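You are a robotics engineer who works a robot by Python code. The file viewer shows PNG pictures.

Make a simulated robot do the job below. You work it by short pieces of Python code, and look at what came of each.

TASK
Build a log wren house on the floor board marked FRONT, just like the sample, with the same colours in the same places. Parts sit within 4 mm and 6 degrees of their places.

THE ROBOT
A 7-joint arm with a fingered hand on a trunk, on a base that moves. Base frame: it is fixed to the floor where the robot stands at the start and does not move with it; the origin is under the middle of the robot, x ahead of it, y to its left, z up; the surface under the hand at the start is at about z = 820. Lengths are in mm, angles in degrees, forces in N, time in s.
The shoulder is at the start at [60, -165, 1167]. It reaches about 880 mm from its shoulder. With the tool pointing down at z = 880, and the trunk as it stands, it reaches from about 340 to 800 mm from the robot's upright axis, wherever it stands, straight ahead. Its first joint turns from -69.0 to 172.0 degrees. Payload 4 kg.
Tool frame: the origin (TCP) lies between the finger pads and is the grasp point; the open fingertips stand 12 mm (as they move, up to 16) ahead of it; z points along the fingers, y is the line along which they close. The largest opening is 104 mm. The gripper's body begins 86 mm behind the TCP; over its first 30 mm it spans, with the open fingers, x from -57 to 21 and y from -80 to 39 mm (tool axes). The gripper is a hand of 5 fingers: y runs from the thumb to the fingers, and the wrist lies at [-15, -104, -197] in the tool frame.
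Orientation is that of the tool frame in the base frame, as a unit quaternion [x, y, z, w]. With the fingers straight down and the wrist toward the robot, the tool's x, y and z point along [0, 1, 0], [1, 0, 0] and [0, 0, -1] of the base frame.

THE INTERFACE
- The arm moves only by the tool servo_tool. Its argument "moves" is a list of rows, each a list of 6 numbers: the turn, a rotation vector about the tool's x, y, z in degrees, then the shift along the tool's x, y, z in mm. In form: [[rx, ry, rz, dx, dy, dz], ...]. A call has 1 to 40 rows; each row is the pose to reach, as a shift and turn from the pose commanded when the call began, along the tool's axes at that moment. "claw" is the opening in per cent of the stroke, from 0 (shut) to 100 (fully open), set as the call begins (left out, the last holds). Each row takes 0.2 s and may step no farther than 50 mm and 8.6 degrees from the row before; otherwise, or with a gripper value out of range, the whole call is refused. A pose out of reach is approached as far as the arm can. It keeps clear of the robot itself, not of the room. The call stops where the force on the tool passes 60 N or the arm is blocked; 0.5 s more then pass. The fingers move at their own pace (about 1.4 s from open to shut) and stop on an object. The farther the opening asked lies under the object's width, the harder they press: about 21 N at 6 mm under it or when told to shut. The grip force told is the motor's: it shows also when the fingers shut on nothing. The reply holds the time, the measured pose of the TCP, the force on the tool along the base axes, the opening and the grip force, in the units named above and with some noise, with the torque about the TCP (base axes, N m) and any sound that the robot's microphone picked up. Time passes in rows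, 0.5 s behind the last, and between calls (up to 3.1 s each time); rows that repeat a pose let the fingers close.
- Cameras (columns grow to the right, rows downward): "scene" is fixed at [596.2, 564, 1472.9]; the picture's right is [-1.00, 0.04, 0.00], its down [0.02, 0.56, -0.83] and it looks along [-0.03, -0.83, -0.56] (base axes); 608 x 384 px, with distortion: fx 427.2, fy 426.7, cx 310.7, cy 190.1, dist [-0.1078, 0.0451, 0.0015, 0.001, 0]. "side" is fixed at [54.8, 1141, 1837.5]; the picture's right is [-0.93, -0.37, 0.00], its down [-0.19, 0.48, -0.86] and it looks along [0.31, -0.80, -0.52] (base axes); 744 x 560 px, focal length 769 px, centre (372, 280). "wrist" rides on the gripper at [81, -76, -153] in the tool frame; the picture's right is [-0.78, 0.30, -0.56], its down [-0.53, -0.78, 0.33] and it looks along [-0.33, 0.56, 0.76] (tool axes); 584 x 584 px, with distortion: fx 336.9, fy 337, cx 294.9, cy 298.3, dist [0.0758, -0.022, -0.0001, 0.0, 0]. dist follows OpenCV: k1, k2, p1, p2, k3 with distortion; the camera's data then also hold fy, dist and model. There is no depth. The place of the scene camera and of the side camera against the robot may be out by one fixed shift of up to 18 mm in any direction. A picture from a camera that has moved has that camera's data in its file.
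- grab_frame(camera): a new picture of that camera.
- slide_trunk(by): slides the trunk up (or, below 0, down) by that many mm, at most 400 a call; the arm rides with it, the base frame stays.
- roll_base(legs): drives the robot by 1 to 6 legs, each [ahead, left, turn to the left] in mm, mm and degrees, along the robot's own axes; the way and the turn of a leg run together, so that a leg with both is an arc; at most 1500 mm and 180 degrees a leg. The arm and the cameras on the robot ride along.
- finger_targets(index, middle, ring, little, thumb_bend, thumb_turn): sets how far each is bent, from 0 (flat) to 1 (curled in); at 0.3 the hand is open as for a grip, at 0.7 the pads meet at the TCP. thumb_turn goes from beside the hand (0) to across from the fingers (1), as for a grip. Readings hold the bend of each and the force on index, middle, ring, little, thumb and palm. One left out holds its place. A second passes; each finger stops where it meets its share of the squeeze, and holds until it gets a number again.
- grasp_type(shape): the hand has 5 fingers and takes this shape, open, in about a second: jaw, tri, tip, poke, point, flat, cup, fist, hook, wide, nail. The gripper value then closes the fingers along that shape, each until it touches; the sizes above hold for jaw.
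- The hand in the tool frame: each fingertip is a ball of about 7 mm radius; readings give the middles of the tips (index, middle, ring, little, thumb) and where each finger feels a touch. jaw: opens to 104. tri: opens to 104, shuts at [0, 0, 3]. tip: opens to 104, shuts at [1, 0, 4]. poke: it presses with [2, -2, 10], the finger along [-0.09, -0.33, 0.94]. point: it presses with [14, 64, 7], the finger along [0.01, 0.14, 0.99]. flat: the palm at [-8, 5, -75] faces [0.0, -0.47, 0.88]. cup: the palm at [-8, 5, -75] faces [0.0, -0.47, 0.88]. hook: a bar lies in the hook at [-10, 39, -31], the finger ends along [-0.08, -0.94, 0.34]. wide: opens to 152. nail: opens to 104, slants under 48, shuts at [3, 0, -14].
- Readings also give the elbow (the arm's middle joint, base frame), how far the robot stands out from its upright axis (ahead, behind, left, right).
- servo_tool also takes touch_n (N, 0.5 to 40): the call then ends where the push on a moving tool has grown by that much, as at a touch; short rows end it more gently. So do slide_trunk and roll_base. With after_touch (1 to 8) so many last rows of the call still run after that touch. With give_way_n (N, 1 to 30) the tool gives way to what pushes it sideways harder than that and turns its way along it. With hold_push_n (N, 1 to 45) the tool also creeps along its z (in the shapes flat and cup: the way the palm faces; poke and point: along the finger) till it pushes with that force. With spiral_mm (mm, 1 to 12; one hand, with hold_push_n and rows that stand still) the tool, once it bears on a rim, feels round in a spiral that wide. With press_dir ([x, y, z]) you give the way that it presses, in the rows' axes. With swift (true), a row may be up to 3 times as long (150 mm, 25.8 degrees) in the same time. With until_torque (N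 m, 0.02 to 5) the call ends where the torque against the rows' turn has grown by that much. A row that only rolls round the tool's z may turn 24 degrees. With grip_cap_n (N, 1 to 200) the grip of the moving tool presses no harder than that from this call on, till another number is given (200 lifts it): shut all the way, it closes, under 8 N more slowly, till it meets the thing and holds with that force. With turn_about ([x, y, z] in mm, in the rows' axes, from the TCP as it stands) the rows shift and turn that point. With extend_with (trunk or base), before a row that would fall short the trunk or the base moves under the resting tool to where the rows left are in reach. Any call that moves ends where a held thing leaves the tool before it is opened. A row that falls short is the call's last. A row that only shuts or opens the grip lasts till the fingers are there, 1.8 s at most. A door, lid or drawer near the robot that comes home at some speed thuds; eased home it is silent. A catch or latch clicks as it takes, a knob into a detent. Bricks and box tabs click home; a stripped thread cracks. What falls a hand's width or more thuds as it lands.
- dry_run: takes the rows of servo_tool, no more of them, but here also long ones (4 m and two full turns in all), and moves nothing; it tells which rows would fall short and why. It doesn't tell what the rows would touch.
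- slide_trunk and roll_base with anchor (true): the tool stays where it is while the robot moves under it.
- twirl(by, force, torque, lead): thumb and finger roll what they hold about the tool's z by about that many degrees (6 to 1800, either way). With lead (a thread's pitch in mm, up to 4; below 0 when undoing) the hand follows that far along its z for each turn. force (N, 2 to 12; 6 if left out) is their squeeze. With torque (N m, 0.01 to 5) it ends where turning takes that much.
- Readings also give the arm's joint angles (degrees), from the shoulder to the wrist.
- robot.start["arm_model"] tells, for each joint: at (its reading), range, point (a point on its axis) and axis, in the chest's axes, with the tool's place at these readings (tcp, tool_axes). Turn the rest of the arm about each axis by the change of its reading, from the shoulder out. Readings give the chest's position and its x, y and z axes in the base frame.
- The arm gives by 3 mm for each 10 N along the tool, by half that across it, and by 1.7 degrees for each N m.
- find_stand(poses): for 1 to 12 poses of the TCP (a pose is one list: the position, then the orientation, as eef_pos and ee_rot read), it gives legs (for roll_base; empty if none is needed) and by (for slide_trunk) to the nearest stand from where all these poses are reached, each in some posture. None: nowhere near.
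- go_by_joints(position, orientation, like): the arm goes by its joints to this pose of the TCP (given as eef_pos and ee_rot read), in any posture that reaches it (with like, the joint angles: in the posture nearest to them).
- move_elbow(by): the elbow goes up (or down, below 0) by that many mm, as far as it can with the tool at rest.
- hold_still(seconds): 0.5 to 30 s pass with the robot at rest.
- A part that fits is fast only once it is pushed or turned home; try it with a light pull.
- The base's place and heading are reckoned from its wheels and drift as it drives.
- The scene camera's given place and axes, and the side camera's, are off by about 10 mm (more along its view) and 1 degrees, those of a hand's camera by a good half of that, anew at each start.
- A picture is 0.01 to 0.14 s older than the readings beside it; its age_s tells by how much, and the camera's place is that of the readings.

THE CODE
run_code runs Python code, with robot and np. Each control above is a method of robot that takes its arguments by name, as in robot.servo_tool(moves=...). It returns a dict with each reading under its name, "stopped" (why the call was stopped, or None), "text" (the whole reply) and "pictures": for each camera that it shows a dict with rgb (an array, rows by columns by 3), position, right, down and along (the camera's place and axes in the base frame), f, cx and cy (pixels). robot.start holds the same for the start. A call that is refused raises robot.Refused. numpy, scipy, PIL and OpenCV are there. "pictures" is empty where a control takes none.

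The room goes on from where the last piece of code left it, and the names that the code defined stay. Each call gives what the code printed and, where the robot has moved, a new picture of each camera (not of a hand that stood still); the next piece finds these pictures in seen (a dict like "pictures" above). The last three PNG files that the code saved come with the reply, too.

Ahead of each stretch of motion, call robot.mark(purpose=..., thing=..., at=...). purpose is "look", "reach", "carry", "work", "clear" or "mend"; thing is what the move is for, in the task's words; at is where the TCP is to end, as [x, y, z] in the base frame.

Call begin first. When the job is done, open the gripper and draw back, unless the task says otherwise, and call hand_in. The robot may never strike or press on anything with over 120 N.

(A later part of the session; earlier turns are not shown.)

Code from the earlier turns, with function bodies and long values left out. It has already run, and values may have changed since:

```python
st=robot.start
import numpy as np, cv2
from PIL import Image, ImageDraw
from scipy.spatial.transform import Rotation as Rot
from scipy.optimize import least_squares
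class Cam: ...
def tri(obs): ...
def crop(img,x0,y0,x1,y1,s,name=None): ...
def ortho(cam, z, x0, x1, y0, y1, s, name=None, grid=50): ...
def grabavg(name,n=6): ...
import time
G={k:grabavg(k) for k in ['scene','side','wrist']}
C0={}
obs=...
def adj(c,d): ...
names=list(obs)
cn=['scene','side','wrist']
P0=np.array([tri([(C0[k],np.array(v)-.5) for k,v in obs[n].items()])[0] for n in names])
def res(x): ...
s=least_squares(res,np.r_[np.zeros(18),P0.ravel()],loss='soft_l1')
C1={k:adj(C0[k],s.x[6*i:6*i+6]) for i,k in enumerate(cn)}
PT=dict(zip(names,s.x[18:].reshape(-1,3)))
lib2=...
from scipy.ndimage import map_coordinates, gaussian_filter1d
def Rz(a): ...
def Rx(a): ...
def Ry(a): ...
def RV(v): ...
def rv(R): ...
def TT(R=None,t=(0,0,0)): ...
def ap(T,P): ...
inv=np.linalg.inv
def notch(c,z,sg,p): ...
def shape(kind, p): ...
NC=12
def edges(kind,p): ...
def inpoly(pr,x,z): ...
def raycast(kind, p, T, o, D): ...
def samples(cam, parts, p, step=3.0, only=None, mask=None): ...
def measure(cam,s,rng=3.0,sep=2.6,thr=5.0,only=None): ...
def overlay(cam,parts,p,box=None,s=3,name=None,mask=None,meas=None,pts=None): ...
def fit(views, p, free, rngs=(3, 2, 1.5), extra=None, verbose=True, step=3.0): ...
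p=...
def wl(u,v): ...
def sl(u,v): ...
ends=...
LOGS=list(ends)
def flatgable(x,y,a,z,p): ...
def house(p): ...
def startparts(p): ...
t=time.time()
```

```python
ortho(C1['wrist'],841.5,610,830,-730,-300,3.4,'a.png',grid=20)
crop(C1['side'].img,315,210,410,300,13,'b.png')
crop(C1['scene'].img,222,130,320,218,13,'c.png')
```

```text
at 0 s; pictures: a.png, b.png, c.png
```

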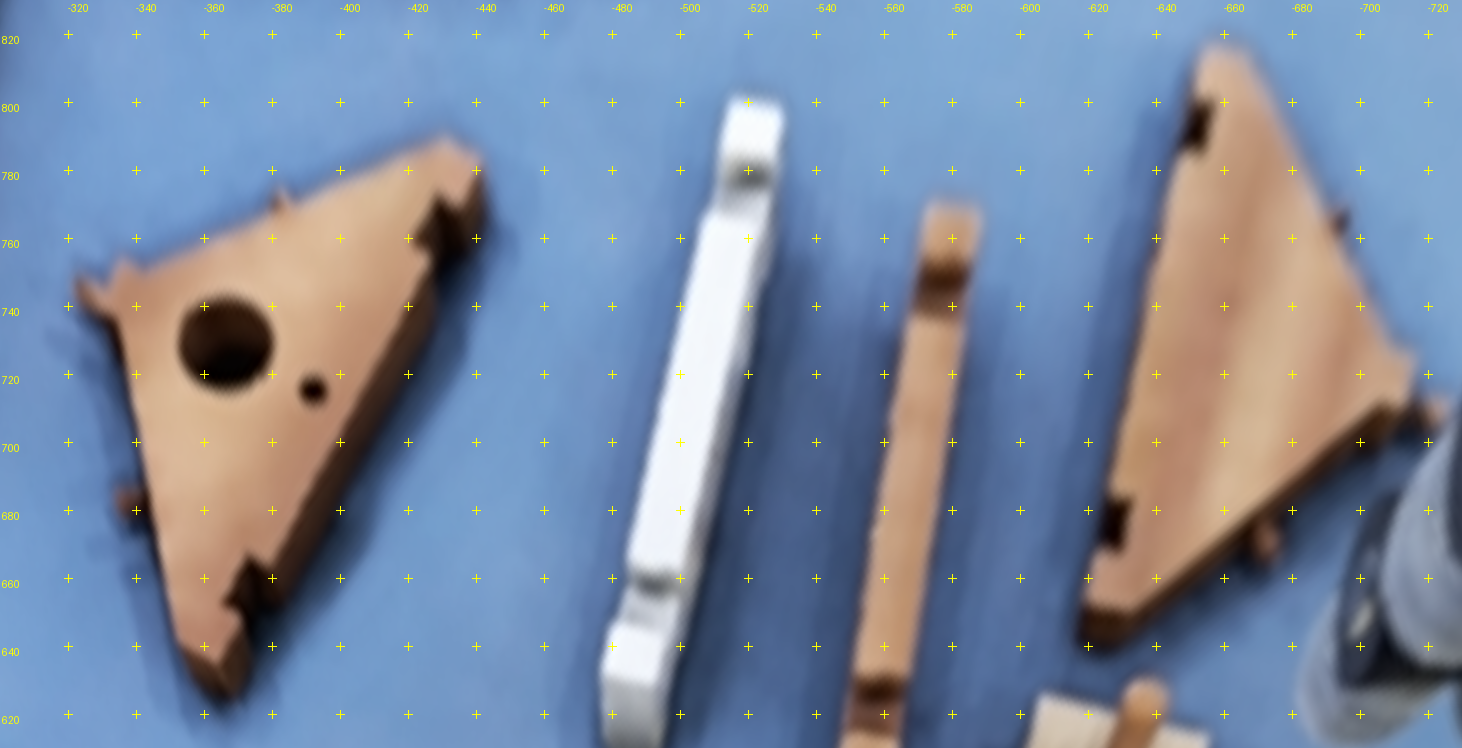

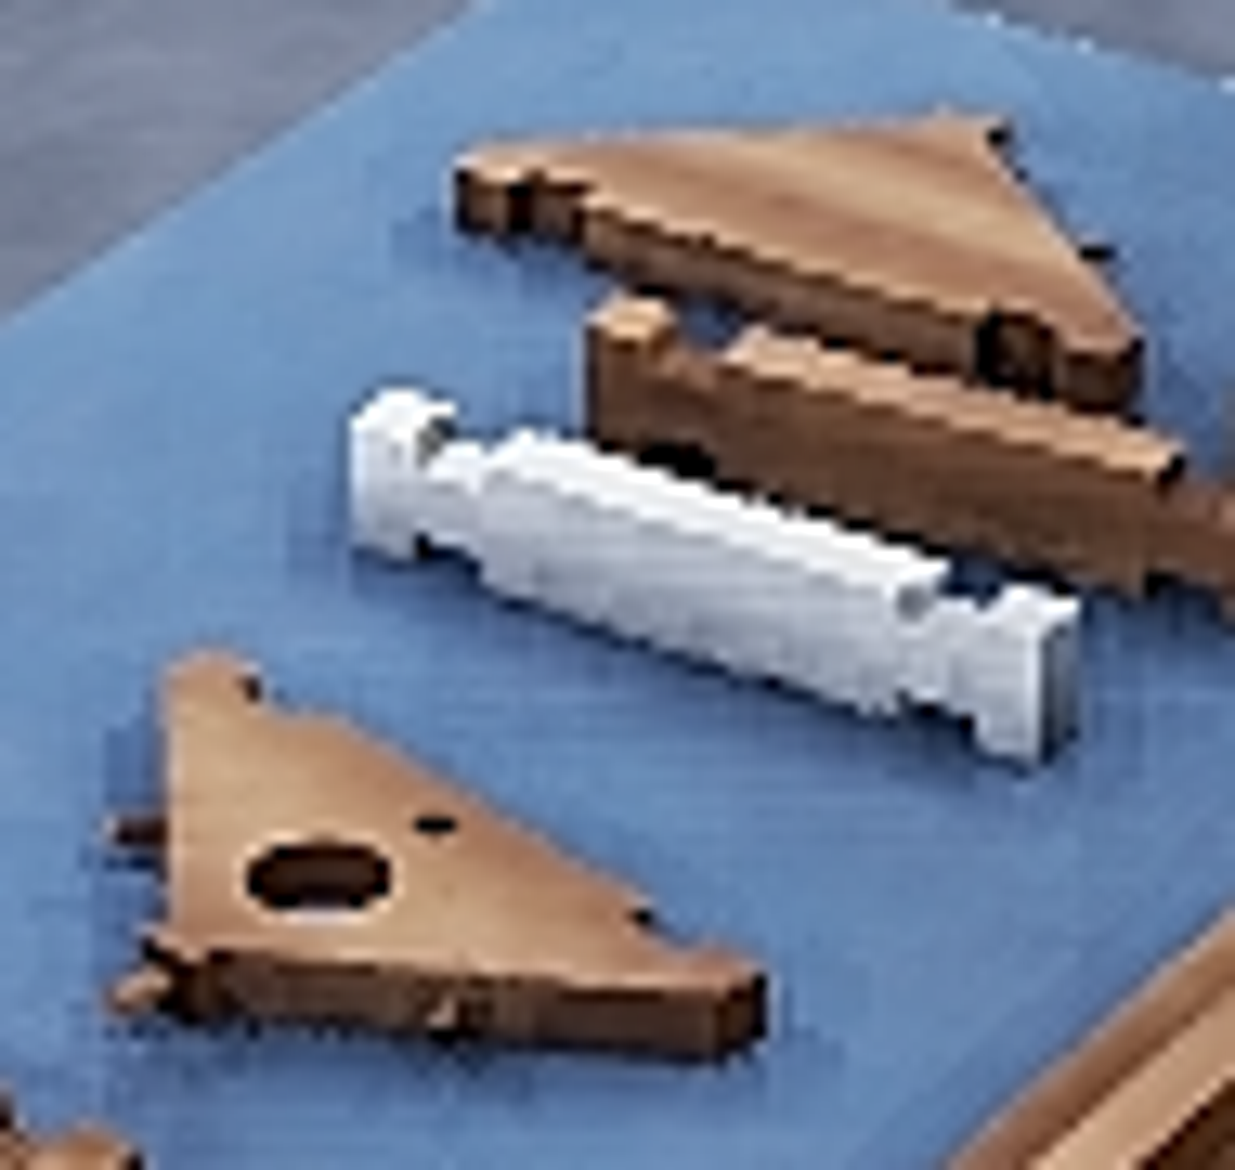

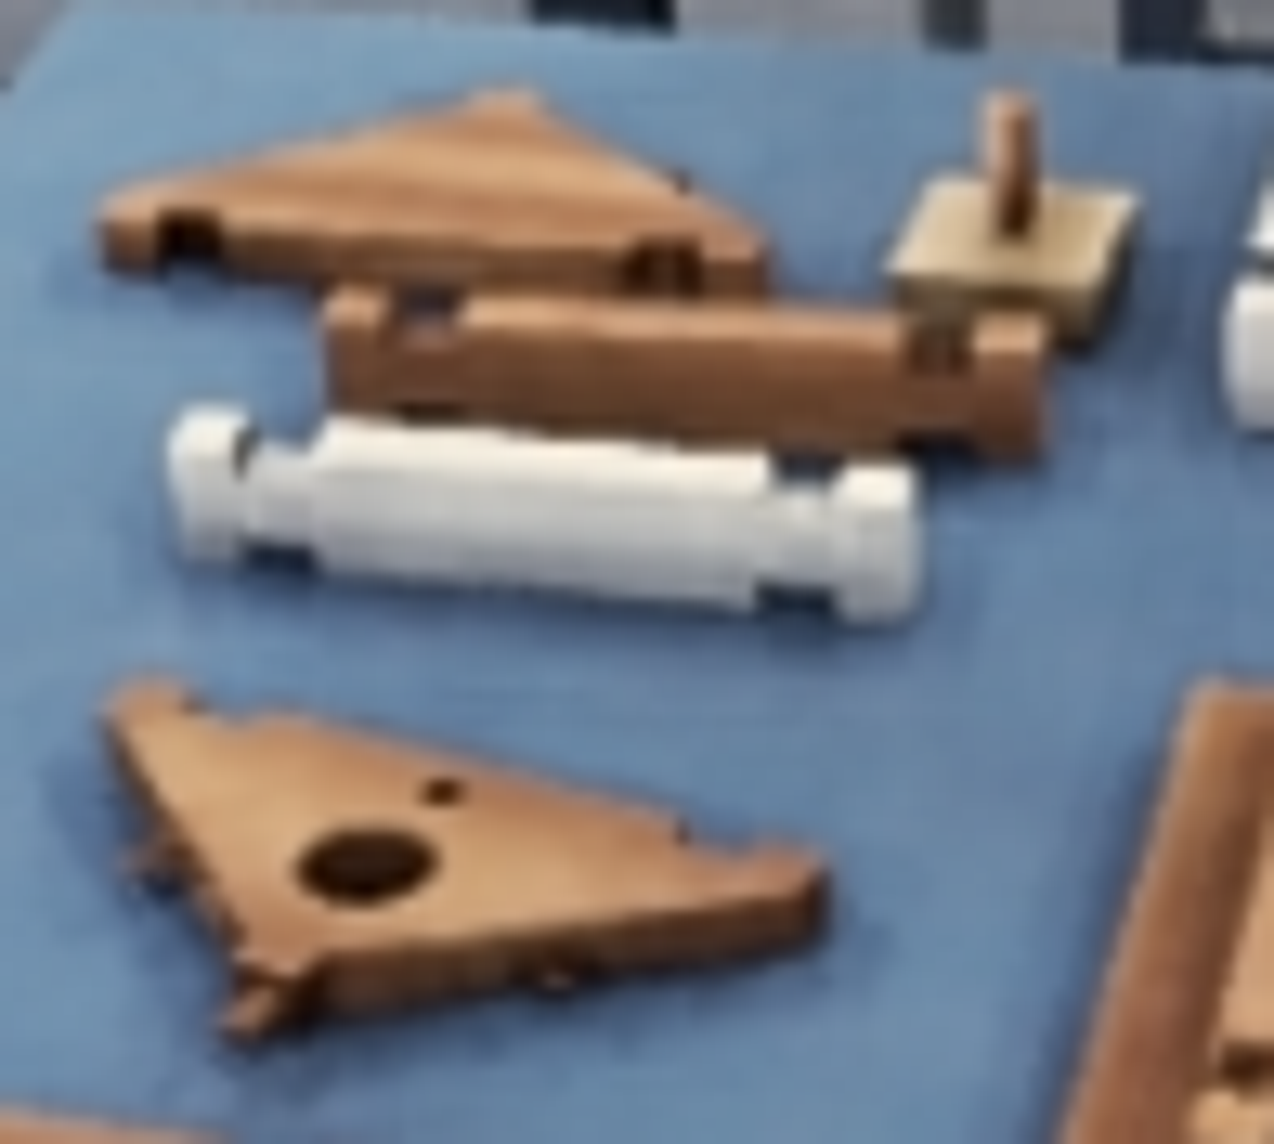

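```python
p.update(gFx=709,gFy=-402.7,gFa=62.2,gBx=734,gBy=-635,gBa=-101.5,ge=12,ga=39.5,gn=16,gh=80,eh=42,ph=12.7,zg=825,zt=824,fT=13,rL=188,cL=188,rh=13,rW=110,ro1x=640.2,ro1y=-126.8,ro2x=850,ro2y=-175.7,blkx=594,blky=-624,tW=1200,tL=660,tbx=654,tby=-162.5,Rfarx=888,Bfarx=797)
for i,k in enumerate(cn):
    for j in range(6): p[f'{k}{j}']=0.
# wrist correction is kept in the camera's own frame
def wcorr(c,p):
    c=c.copy(); d=[p[f'wrist{j}'] for j in range(6)]; c.t=c.t+c.R@np.array(d[3:]); c.R=c.R@RV(d[:3]); return c
for k in cn[:2]:
    d=np.r_[rv(C1[k].R@C0[k].R.T),C1[k].t-C0[k].t]
    for j in range(6): p[f'{k}{j}']=d[j]
d=np.r_[rv(C0['wrist'].R.T@C1['wrist'].R),C0['wrist'].R.T@(C1['wrist'].t-C0['wrist'].t)]
for j in range(6): p[f'wrist{j}']=d[j]
def polymask(shape_,polys):
    m=np.zeros(shape_[:2],np.uint8)
    for q in polys: cv2.fillPoly(m,[np.array(q,np.int32)],1)
    return m>0
mW=polymask((584,584),[[(298,275),(330,252),(400,235),(450,232),(584,310),(584,584),(480,584),(450,475),(350,500),(250,540),(225,530),(226,485),(300,435),(340,375),(395,340),(345,325),(300,300)]])
mSc=polymask((384,608),[[(15,265),(38,175),(155,185),(186,198),(182,225),(200,255),(200,300),(172,350),(85,335),(48,315)]])
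mSi=polymask((560,744),[[(108,278),(135,215),(220,240),(252,258),(243,295),(256,312),(251,350),(207,382),(146,355),(122,325)]])
V0=[dict(cam=lambda q:adj(C0['scene'],np.array([q[f'scene{j}'] for j in range(6)])),parts=startparts,mask=mSc,sig=1.0),
    dict(cam=lambda q:adj(C0['side'],np.array([q[f'side{j}'] for j in range(6)])),parts=startparts,mask=mSi,sig=1.0,sep=2.2),
    dict(cam=lambda q:wcorr(C0['wrist'],q),parts=startparts,mask=mW,sig=1.0)]
free={}
for n in LOGS+['h','cap','blk','ro1','ro2','gF','gB','tb']: free.update({n+'x':(None,10),n+'y':(None,10),n+'a':(None,5)})
DIMS='L W H S nw nd sH gL ge ga gn gh fL fW fT rL rW rT rh hr cL cW cT bL bT tL tW tT eh er ph pr zr zg'.split()
for k in DIMS: free[k]=(None,3)
free['zt']=(821,3); free['tW']=(None,20); free['tL']=(None,20)
camfree={}
for k,(a,b) in dict(scene=(.7,10),side=(.7,10),wrist=(.35,3.5)).items():
    for j in range(6): camfree[f'{k}{j}']=(0,a if j<3 else b)
free.update(camfree)
t=time.time()
p,sd=fit(V0,p,free,rngs=(4,3,2,1.5,1.5)); print(time.time()-t)
print({k:(round(p[k],2),round(sd[k],2)) for k in DIMS+['zt']+list(camfree)})
for n in LOGS+['h','cap','blk','ro1','ro2','gF','gB','tb']: print(n,[round(p[n+k],1) for k in 'xya'])
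overlay(V0[2]['cam'](p),startparts(p),p,(0,0,380,400),4,'a.png')
overlay(V0[0]['cam'](p),startparts(p),p,(150,120,450,360),5,'b.png')
```

```text
rng 4 n 5187 med 0.17
rng 3 n 5272 med 0.15
rng 2 n 5347 med 0.141
rng 1.5 n 5336 med 0.138
rng 1.5 n 5339 med 0.137
4.198893785476685
{'L': (np.float64(167.15), np.float64(0.56)), 'W': (np.float64(16.08), np.float64(0.09)), 'H': (np.float64(29.88), np.float64(0.24)), 'S': (np.float64(119.56), np.float64(0.44)), 'nw': (np.float64(15.2), np.float64(0.41)), 'nd': (np.float64(7.63), np.float64(0.24)), 'sH': (np.float64(15.4), np.float64(0.42)), 'gL': (np.float64(167.59), np.float64(1.15)), 'ge': (np.float64(13.49), np.float64(0.68)), 'ga': (np.float64(38.08), np.float64(0.42)), 'gn': (np.float64(16.19), np.float64(1.68)), 'gh': (np.float64(80.31), np.float64(0.92)), 'fL': (np.float64(189.33), np.float64(0.72)), 'fW': (np.float64(189.9), np.float64(0.74)), 'fT': (np.float64(13.14), np.float64(0.37)), 'rL': (np.float64(189.68), np.float64(0.91)), 'rW': (np.float64(111.68), np.float64(0.69)), 'rT': (np.float64(7.58), np.float64(0.29)), 'rh': (np.float64(11.22), np.float64(1.29)), 'hr': (np.float64(3.11), np.float64(0.27)), 'cL': (np.float64(189.32), np.float64(0.9)), 'cW': (np.float64(36.44), np.float64(0.32)), 'cT': (np.float64(11.74), np.float64(0.68)), 'bL': (np.float64(50.42), np.float64(0.62)), 'bT': (np.float64(19.64), np.float64(0.82)), 'tL': (np.float64(656.22), np.float64(2.06)), 'tW': (np.float64(1199.8), np.float64(3.74)), 'tT': (np.float64(28.24), np.float64(0.55)), 'eh': (np.float64(41.67), np.float64(0.64)), 'er': (np.float64(13.88), np.float64(0.43)), 'ph': (np.float64(12.68), np.float64(0.66)), 'pr': (np.float64(3.75), np.float64(0.47)), 'zr': (np.float64(836.93), np.float64(1.58)), 'zg': (np.float64(824.5), np.float64(1.58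)), 'zt': (np.float64(825.34), np.float64(1.58)), 'scene0': (np.float64(-0.53), np.float64(0.05)), 'scene1': (np.float64(-0.57), np.float64(0.07)), 'scene2': (np.float64(-0.27), np.float64(0.18)), 'scene3': (np.float64(4.59), np.float64(3.51)), 'scene4': (np.float64(-3.68), np.float64(3.26)), 'scene5': (np.float64(-3.58), np.float64(2.46)), 'side0': (np.float64(0.41), np.float64(0.04)), 'side1': (np.float64(-0.35), np.float64(0.05)), 'side2': (np.float64(-0.76), np.float64(0.18)), 'side3': (np.float64(1.85), np.float64(5.31)), 'side4': (np.float64(5.11), np.float64(4.99)), 'side5': (np.float64(-0.25), np.float64(3.49)), 'wrist0': (np.float64(0.24), np.float64(0.11)), 'wrist1': (np.float64(0.1), np.float64(0.1)), 'wrist2': (np.float64(-0.53), np.float64(0.14)), 'wrist3': (np.float64(-1.93), np.float64(2.03)), 'wrist4': (np.float64(-1.41), np.float64(1.84)), 'wrist5': (np.float64(1.75), np.float64(1.94))}
Rfar [np.float64(885.2), np.float64(-412.3), np.float64(-93.1)]
Bfar [np.float64(794.2), np.float64(-262.6), np.float64(-16.4)]
Wfar [np.float64(700.4), np.float64(-504.3), np.float64(-12.8)]
Bmid [np.float64(670.7), np.float64(-565.5), np.float64(-9.0)]
W3 [np.float64(518.9), np.float64(-639.3), np.float64(-102.7)]
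B3 [np.float64(419.6), np.float64(-568.6), np.float64(-102.5)]
W2 [np.float64(360.9), np.float64(-602.9), np.float64(-101.8)]
R2 [np.float64(344.1), np.float64(-500.5), np.float64(-102.4)]
B2 [np.float64(270.5), np.float64(-582.9), np.float64(-101.4)]
W1 [np.float64(325.6), np.float64(-357.3), np.float64(-103.7)]
B0 [np.float64(368.3), np.float64(-110.4), np.float64(-103.5)]
B1 [np.float64(433.2), np.float64(-52.9), np.float64(-102.1)]
R0 [np.float64(490.3), np.float64(70.1), np.float64(-12.1)]
R1 [np.float64(661.2), np.float64(-22.0), np.float64(-7.9)]
h [np.float64(485.1), np.float64(-317.8), np.float64(-11.7)]
cap [np.float64(474.8), np.float64(-587.4), np.float64(-100.8)]
blk [np.float64(592.5), np.float64(-624.2), np.float64(-13.3)]
ro1 [np.float64(640.4), np.float64(-126.5), np.float64(-12.8)]
ro2 [np.float64(849.3), np.float64(-174.2), np.float64(-12.9)]
gF [np.float64(709.0), np.float64(-404.4), np.float64(62.1)]
gB [np.float64(735.6), np.float64(-637.3), np.float64(-101.9)]
tb [np.float64(650.3), np.float64(-160.6), np.float64(-12.3)]
at 0 s; pictures: a.png, b.png
```

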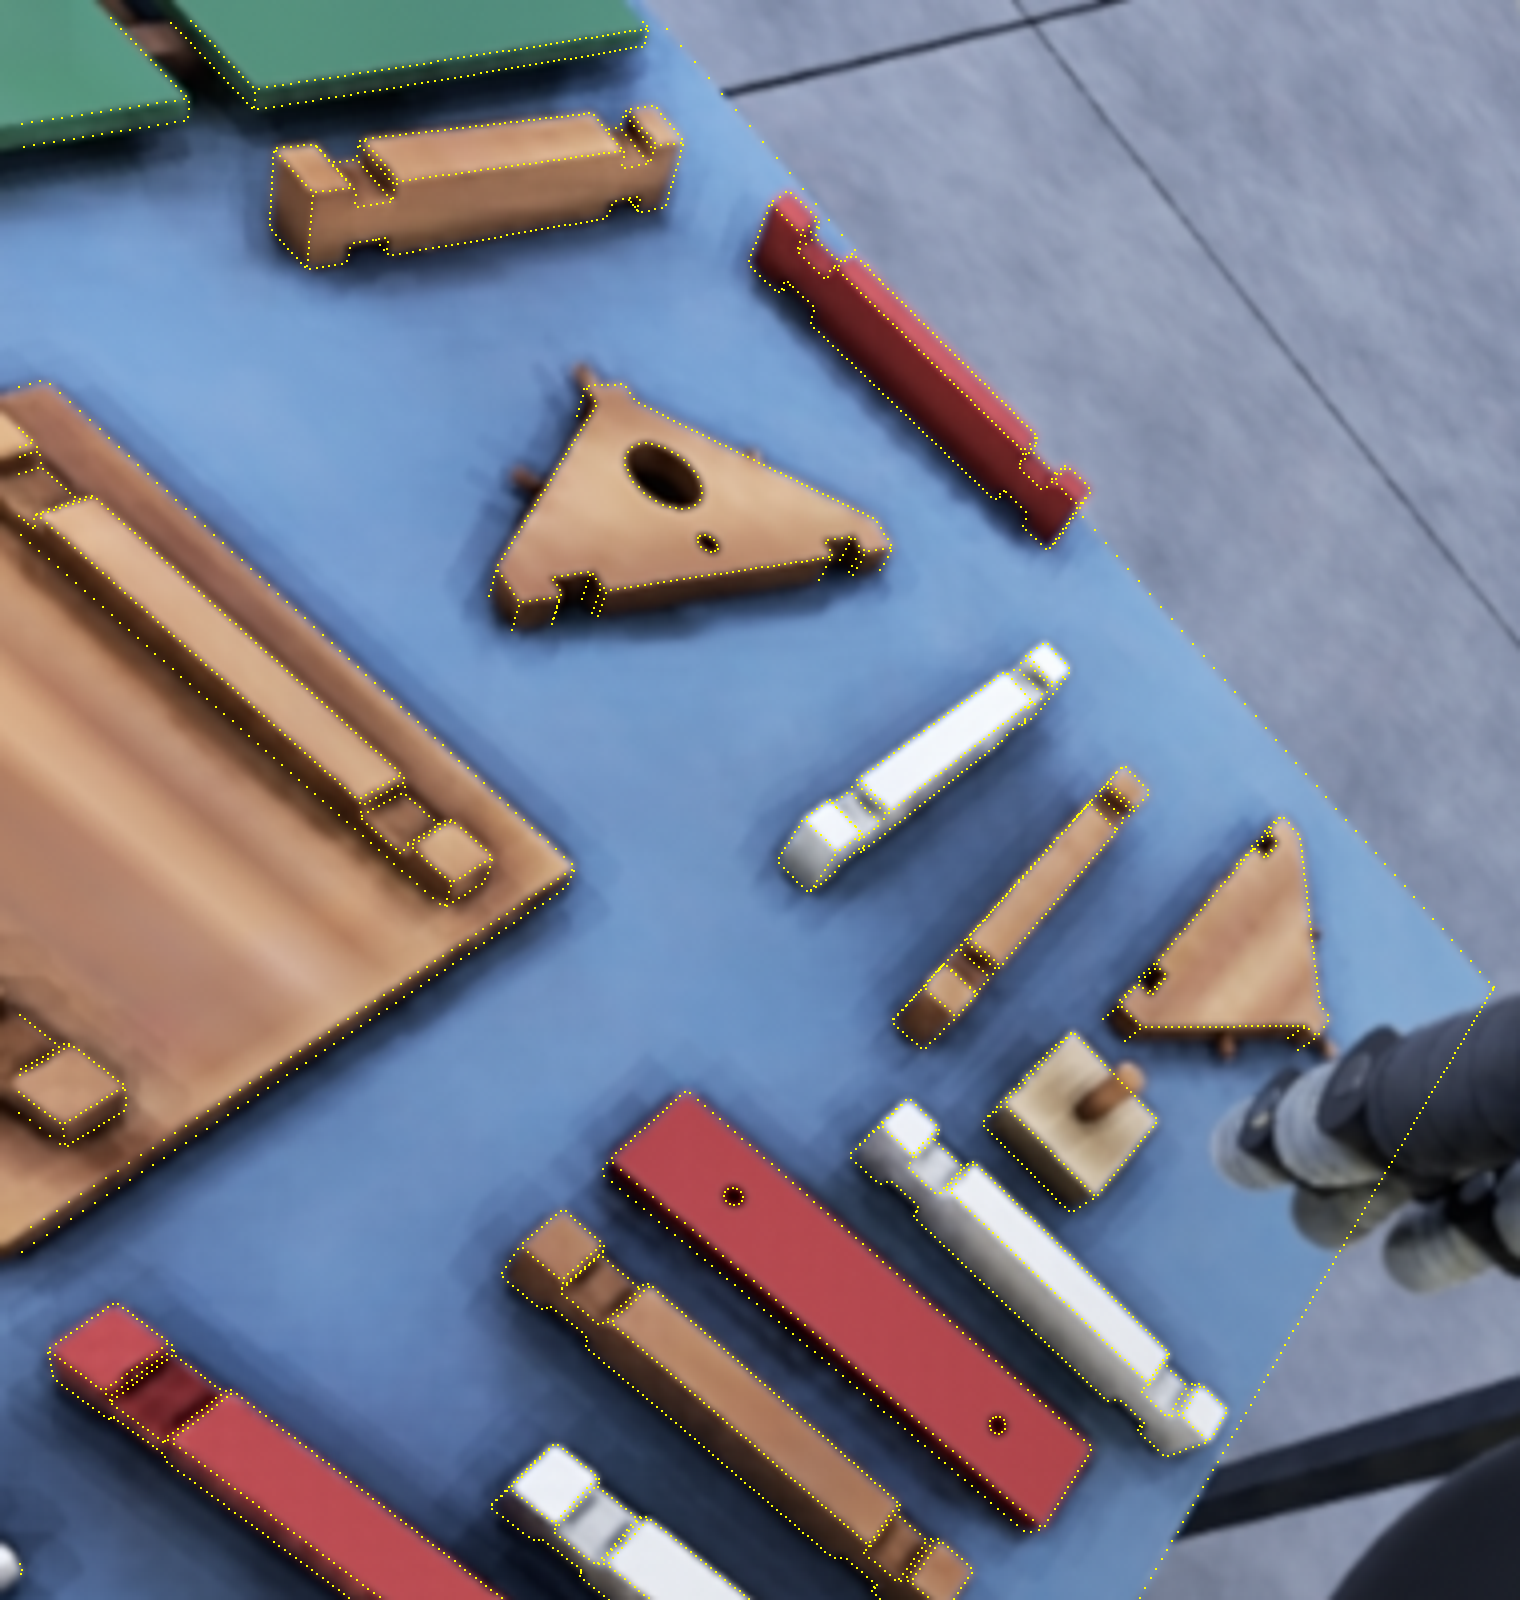

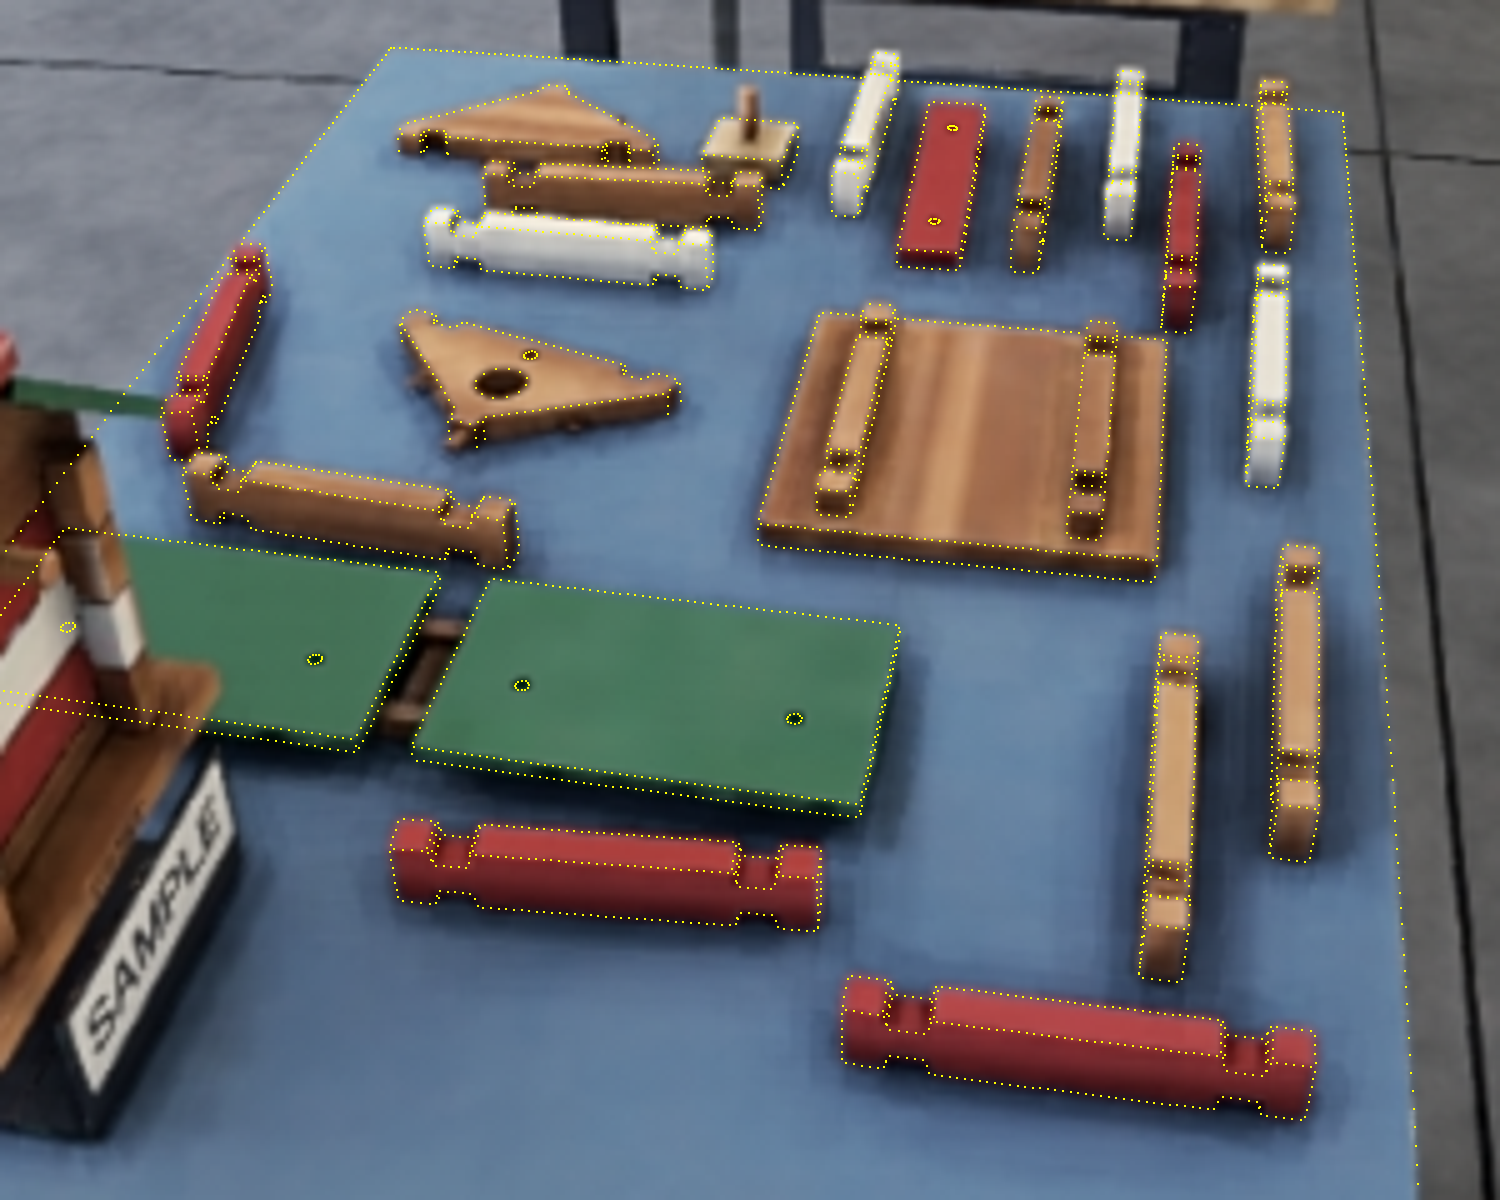

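```python
def pr_(p,keys,sd=None): print(', '.join(f"{k}={p[k]:.2f}"+(f"±{sd[k]:.2f}" if sd and k in sd else '') for k in keys))
p.update(sx=945,sy=-6,sz=912,sa=-12.3,sb=0,sc=0,rs=50.,cz=185.,gz=105.)
def slots(p):
    d={}; S=p['S']/2; H=p['H']
    for i in range(4):
        d[f'L{i}']=('log',TT(None,(0,S,H/2+i*H))); d[f'Rt{i}']=('log',TT(None,(0,-S,H/2+i*H)))
    for i in range(3):
        d[f'F{i}']=('log',TT(Rz(90),(-S,0,H+i*H))); d[f'K{i}']=('log',TT(Rz(90),(S,0,H+i*H)))
    gz=3.5*H
    d['GF']=('gableF',TT(Rz(90),(-S,0,gz))); d['GB']=('gable',TT(Rz(90),(S,0,gz)))
    a=p['ga']; zs=gz+p['ge']+(p['gL']/2-p['rs'])*np.tan(np.radians(a))   # peg foot at |y|=rs
    d['RR']=('roof',TT(Rx(a),(0,-p['rs'],zs))@TT(None,(0,-p['rh'],0)))
    d['RL']=('roof',TT(Rz(180))@d['RR'][1])
    d['CAP']=('cap',TT(None,(0,0,gz+p['gh'])))
    d['floor']=('floor',TT()); d['sillF']=('sill',TT(Rz(90),(-S,0,0))); d['sillB']=('sill',TT(Rz(90),(S,0,0)))
    return d
def sampleT(p): return TT(Rz(p['sa'])@Ry(p['sb'])@Rx(p['sc']),(p['sx'],p['sy'],p['sz']))
def sampleparts(p):
    T=sampleT(p); return {'s_'+k:(kd,T@t) for k,(kd,t) in slots(p).items()}
cs=[V0[0]['cam'](p),V0[1]['cam'](p)]
for n in ['s1','s2','s3','s4','s5','s6','s7','s8','s9']:
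    print(n,tri([(c,np.array(obs[n][k])-.5) for c,k in zip(cs,['scene','side'])]))
def mp(q):
    T=sampleT(q); sl_=slots(q); RL=T@sl_['RL'][1]; CP=T@sl_['CAP'][1]
    return {'s1':ap(RL,(-60,q['rh'],q['rT']+2)),'s2':ap(RL,(60,q['rh'],q['rT']+2)),'s3':ap(CP,(60,0,q['cT'])),'s4':ap(CP,(-60,0,q['cT'])),
     's5':ap(RL,(-95,-q['rW']/2,q['rT'])),'s6':ap(RL,(95,-q['rW']/2,q['rT'])),'s7':ap(T,(95,95,0)),'s8':ap(T,(-95,95,0))}
ks=['sx','sy','sz','sa','sb','sc','rs']
def r_(x):
    q=dict(p); q.update(zip(ks,x)); return np.concatenate([c.proj(P)-np.array(obs[n][k])+.5 for n,P in mp(q).items() for c,k in zip(cs,['scene','side'])])
s=least_squares(r_,[p[k] for k in ks]); p.update(zip(ks,s.x)); pr_(p,ks); print(s.fun)
overlay(cs[0],sampleparts(p),p,(0,160,220,360),6,'a.png')
overlay(cs[1],sampleparts(p),p,(100,200,280,390),7,'b.png')
```

```text
s1 (array([ 994.97,   32.4 , 1073.71]), [0.04479478242754332, 0.03373475898671002])
s2 (array([ 878.  ,   57.84, 1073.46]), [0.07067297974340525, 0.05356687860975956])
s3 (array([ 989.91,  -23.78, 1109.34]), [0.2336657927670318, 0.18413926817382265])
s4 (array([ 869.43,    4.35, 1111.43]), [0.004871441824675977, 0.003808260165449752])
s5 (array([1032.23,   81.5 , 1037.64]), [0.05074395400333041, 0.03513485676375694])
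s6 (array([ 855.98,  110.26, 1027.53]), [0.23025312105322274, 0.1696290624100852])
s7 (array([1040.76,   63.6 ,  901.64]), [0.23225337074522354, 0.1744497017664604])
s8 (array([850.82, 109.54, 907.73]), [0.05353514804377307, 0.041569895077380084])
s9 (array([ 830.79,   13.46, 1031.81]), [0.32088257428560435, 0.2583661633020392])
sx=913.94, sy=7.56, sz=922.79, sa=-13.18, sb=1.50, sc=-0.41, rs=41.34
[ 1.07 -0.12  0.43 -0.25  1.08 -1.08 -0.14 -1.12  0.76  1.59 -0.6   0.83  0.44  0.84 -1.49  0.32  0.46  1.33  0.01  1.1   0.62  0.85 -1.52 -0.61 -0.65 -0.3
 -0.56 -2.14  0.37 -0.74 -1.13 -2.55]
at 0 s; pictures: a.png, b.png
```

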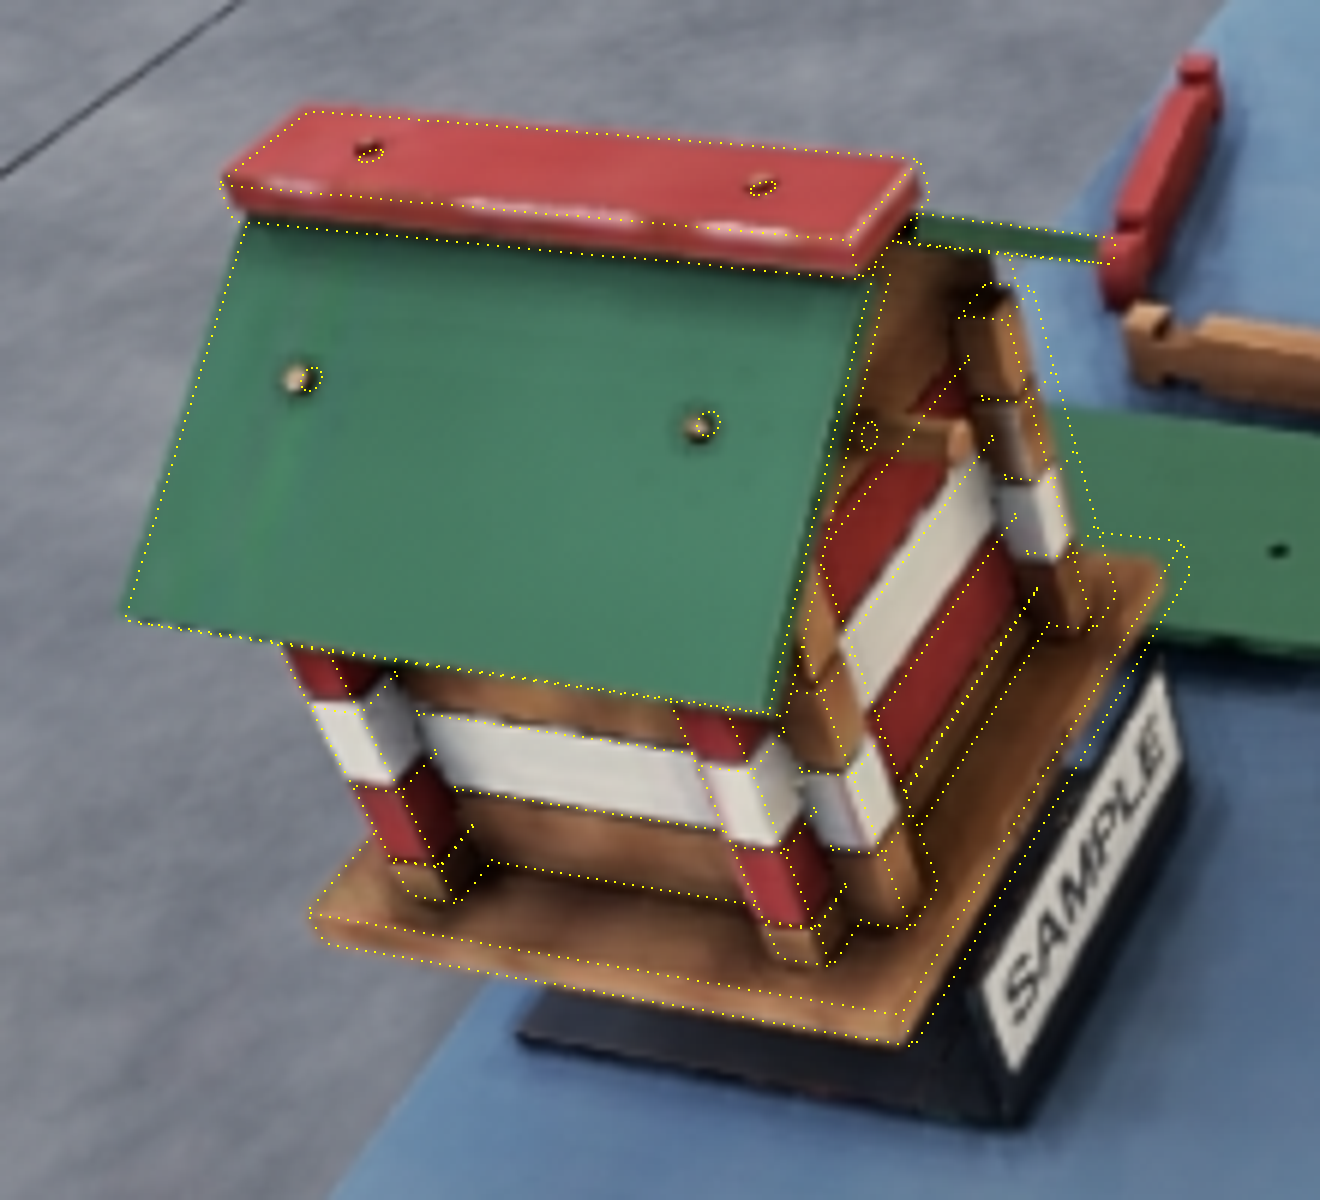

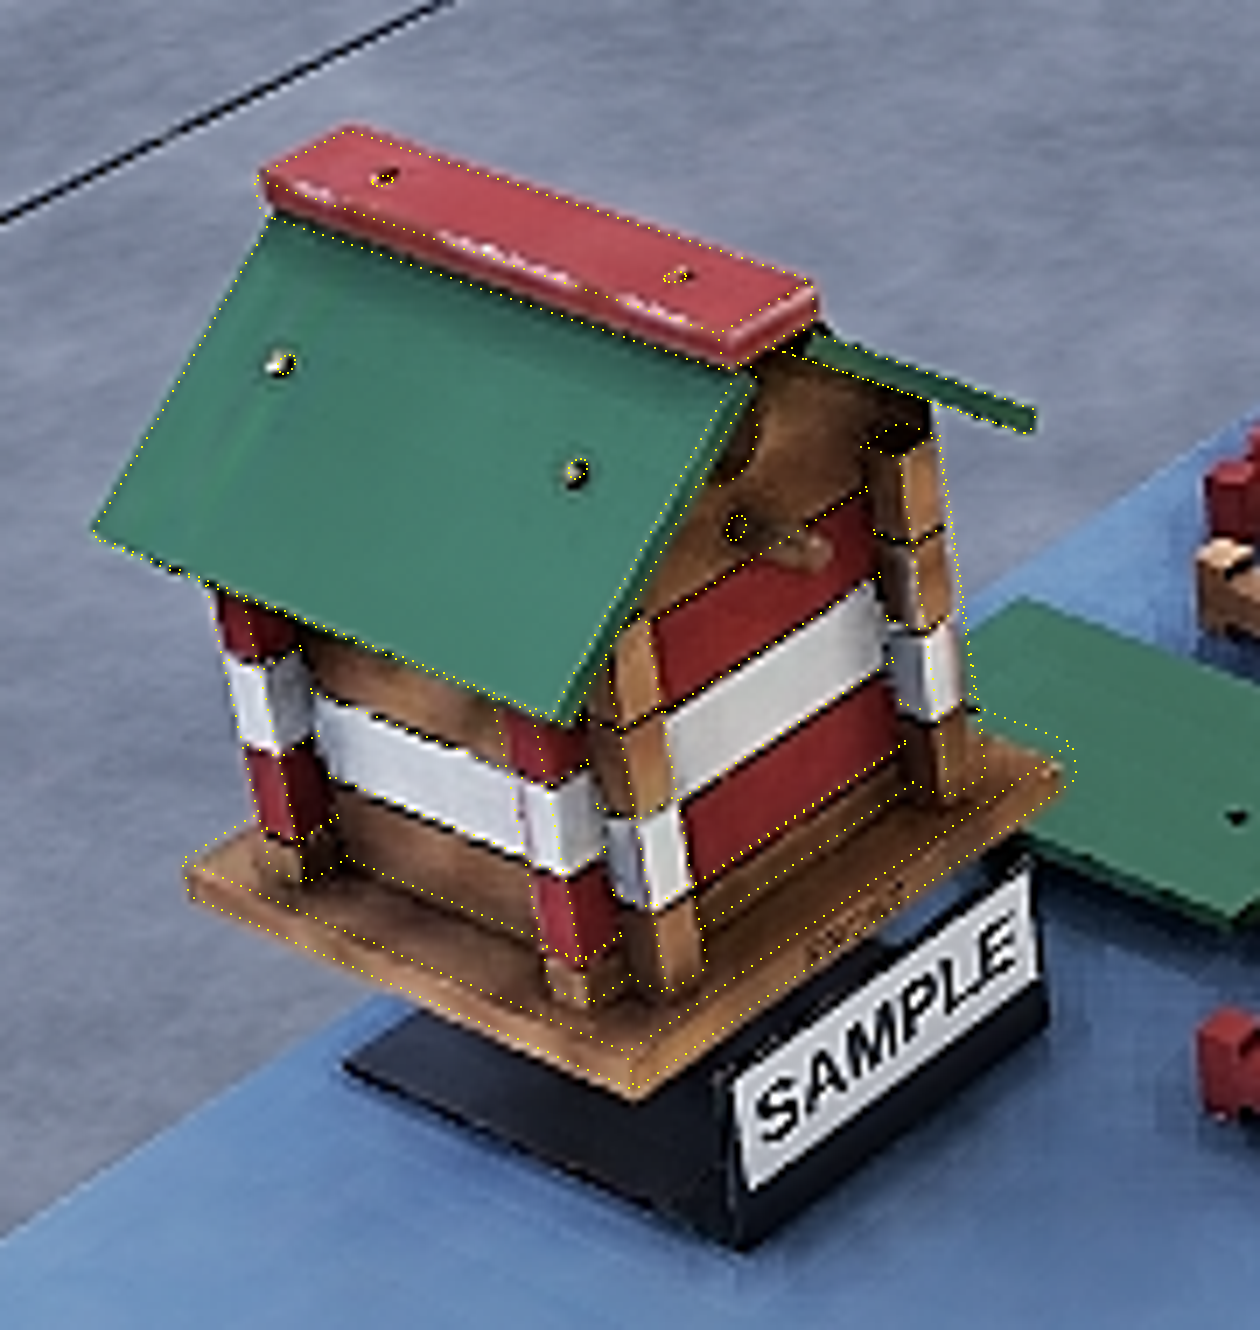

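```python
def allparts0(q):
    d=startparts(q); d.update(sampleparts(q)); return d
V0[0].update(parts=allparts0,mask=None); V0[1].update(parts=allparts0,mask=None)
p.update(sb=0.,sc=0.,sz=917.,sx=922.,sy=13.)
ks=['sx','sy','sz','sa','rs']
s=least_squares(r_,[p[k] for k in ks]); p.update(zip(ks,s.x)); pr_(p,ks)
p.update(S=120,L=168,H=30,W=16,nw=17,nd=7.5,sH=15,gL=168,fL=190,fW=190,rL=190,cL=190,cW=36,bL=50,bT=20)
for k in 'S L H W nw nd sH gL fL fW rL cL cW bL bT'.split(): free.pop(k,None)
free.update(sx=(None,10),sy=(None,10),sz=(None,10),sa=(None,3),rs=(None,5))
p,sd=fit(V0,p,free,rngs=(4,4,3,2,1.5,1.5),extra=lambda q:[(q['zg']-q['zt'])/.1])
pr_(p,[k for k in DIMS if k in free]+['zt','sx','sy','sz','sa','rs']+list(camfree),sd)
cs=[V0[0]['cam'](p),V0[1]['cam'](p)]
T=sampleT(p)
for n in ['s1','s2','s3','s4','s9']:
    P,e=tri([(c,np.array(obs[n][k])-.5) for c,k in zip(cs,['scene','side'])]); print(n,ap(inv(T),P),e)
overlay(cs[0],sampleparts(p),p,(0,160,220,360),6,'a.png',pts=[ap(T,(-68-d,0,105+12.7)) for d in (20,25,30,35,40)])
overlay(cs[1],sampleparts(p),p,(100,200,280,390),7,'b.png',pts=[ap(T,(-68-d,0,105+12.7)) for d in (20,25,30,35,40)])
print(tri([(v['cam'](p),np.array(obs['dw'][k])-.5) for v,k in zip(V0,cn)]))
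```

```text
sx=920.90, sy=3.36, sz=919.32, sa=-12.10, rs=41.70
rng 4 n 7030 med 0.213
rng 4 n 7110 med 0.215
rng 3 n 7119 med 0.208
rng 2 n 7114 med 0.195
rng 1.5 n 7050 med 0.189
rng 1.5 n 7061 med 0.188
ge=16.91±0.43, ga=37.58±0.32, gn=16.28±1.77, gh=84.36±0.38, fT=13.81±0.28, rW=111.98±0.51, rT=7.82±0.23, rh=11.49±0.62, hr=3.11±0.23, cT=11.72±0.32, tL=658.25±0.72, tW=1204.46±1.32, tT=28.67±0.53, eh=42.77±0.65, er=13.87±0.42, ph=13.53±0.62, pr=3.82±0.44, zr=835.95±1.52, zg=824.31±1.51, zt=824.33±1.51, sx=924.60±2.08, sy=-2.07±2.39, sz=913.86±1.70, sa=-12.26±0.20, rs=43.43±0.49, scene0=-0.54±0.04, scene1=-0.71±0.05, scene2=-0.22±0.18, scene3=1.74±3.35, scene4=-2.76±1.95, scene5=-3.61±1.72, side0=0.43±0.04, side1=-0.41±0.04, side2=-0.72±0.18, side3=-1.91±5.02, side4=7.04±2.62, side5=0.87±2.27, wrist0=0.18±0.11, wrist1=0.23±0.10, wrist2=-0.54±0.14, wrist3=-2.59±1.88, wrist4=-0.89±1.78, wrist5=1.04±1.72
s1 [ 56.68  52.37 163.32] [0.16250787524867866, 0.12186076686531845]
s2 [-61.36  51.15 161.85] [0.0035371860848203507, 0.0026720015995229268]
s3 [ 62.7   -2.58 199.4 ] [0.24779632844351765, 0.19420418296781503]
s4 [-58.51  -2.73 199.81] [0.0011883144912488907, 0.0009257353339920481]
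s9 [-97.17  -2.96 119.49] [0.2776797646135036, 0.22304309894110114]
(array([ 593.07, -625.32,  878.89]), [0.14356026814219927, 0.32001655649975863, 0.3219201943917583])
at 0 s; pictures: a.png, b.png
```

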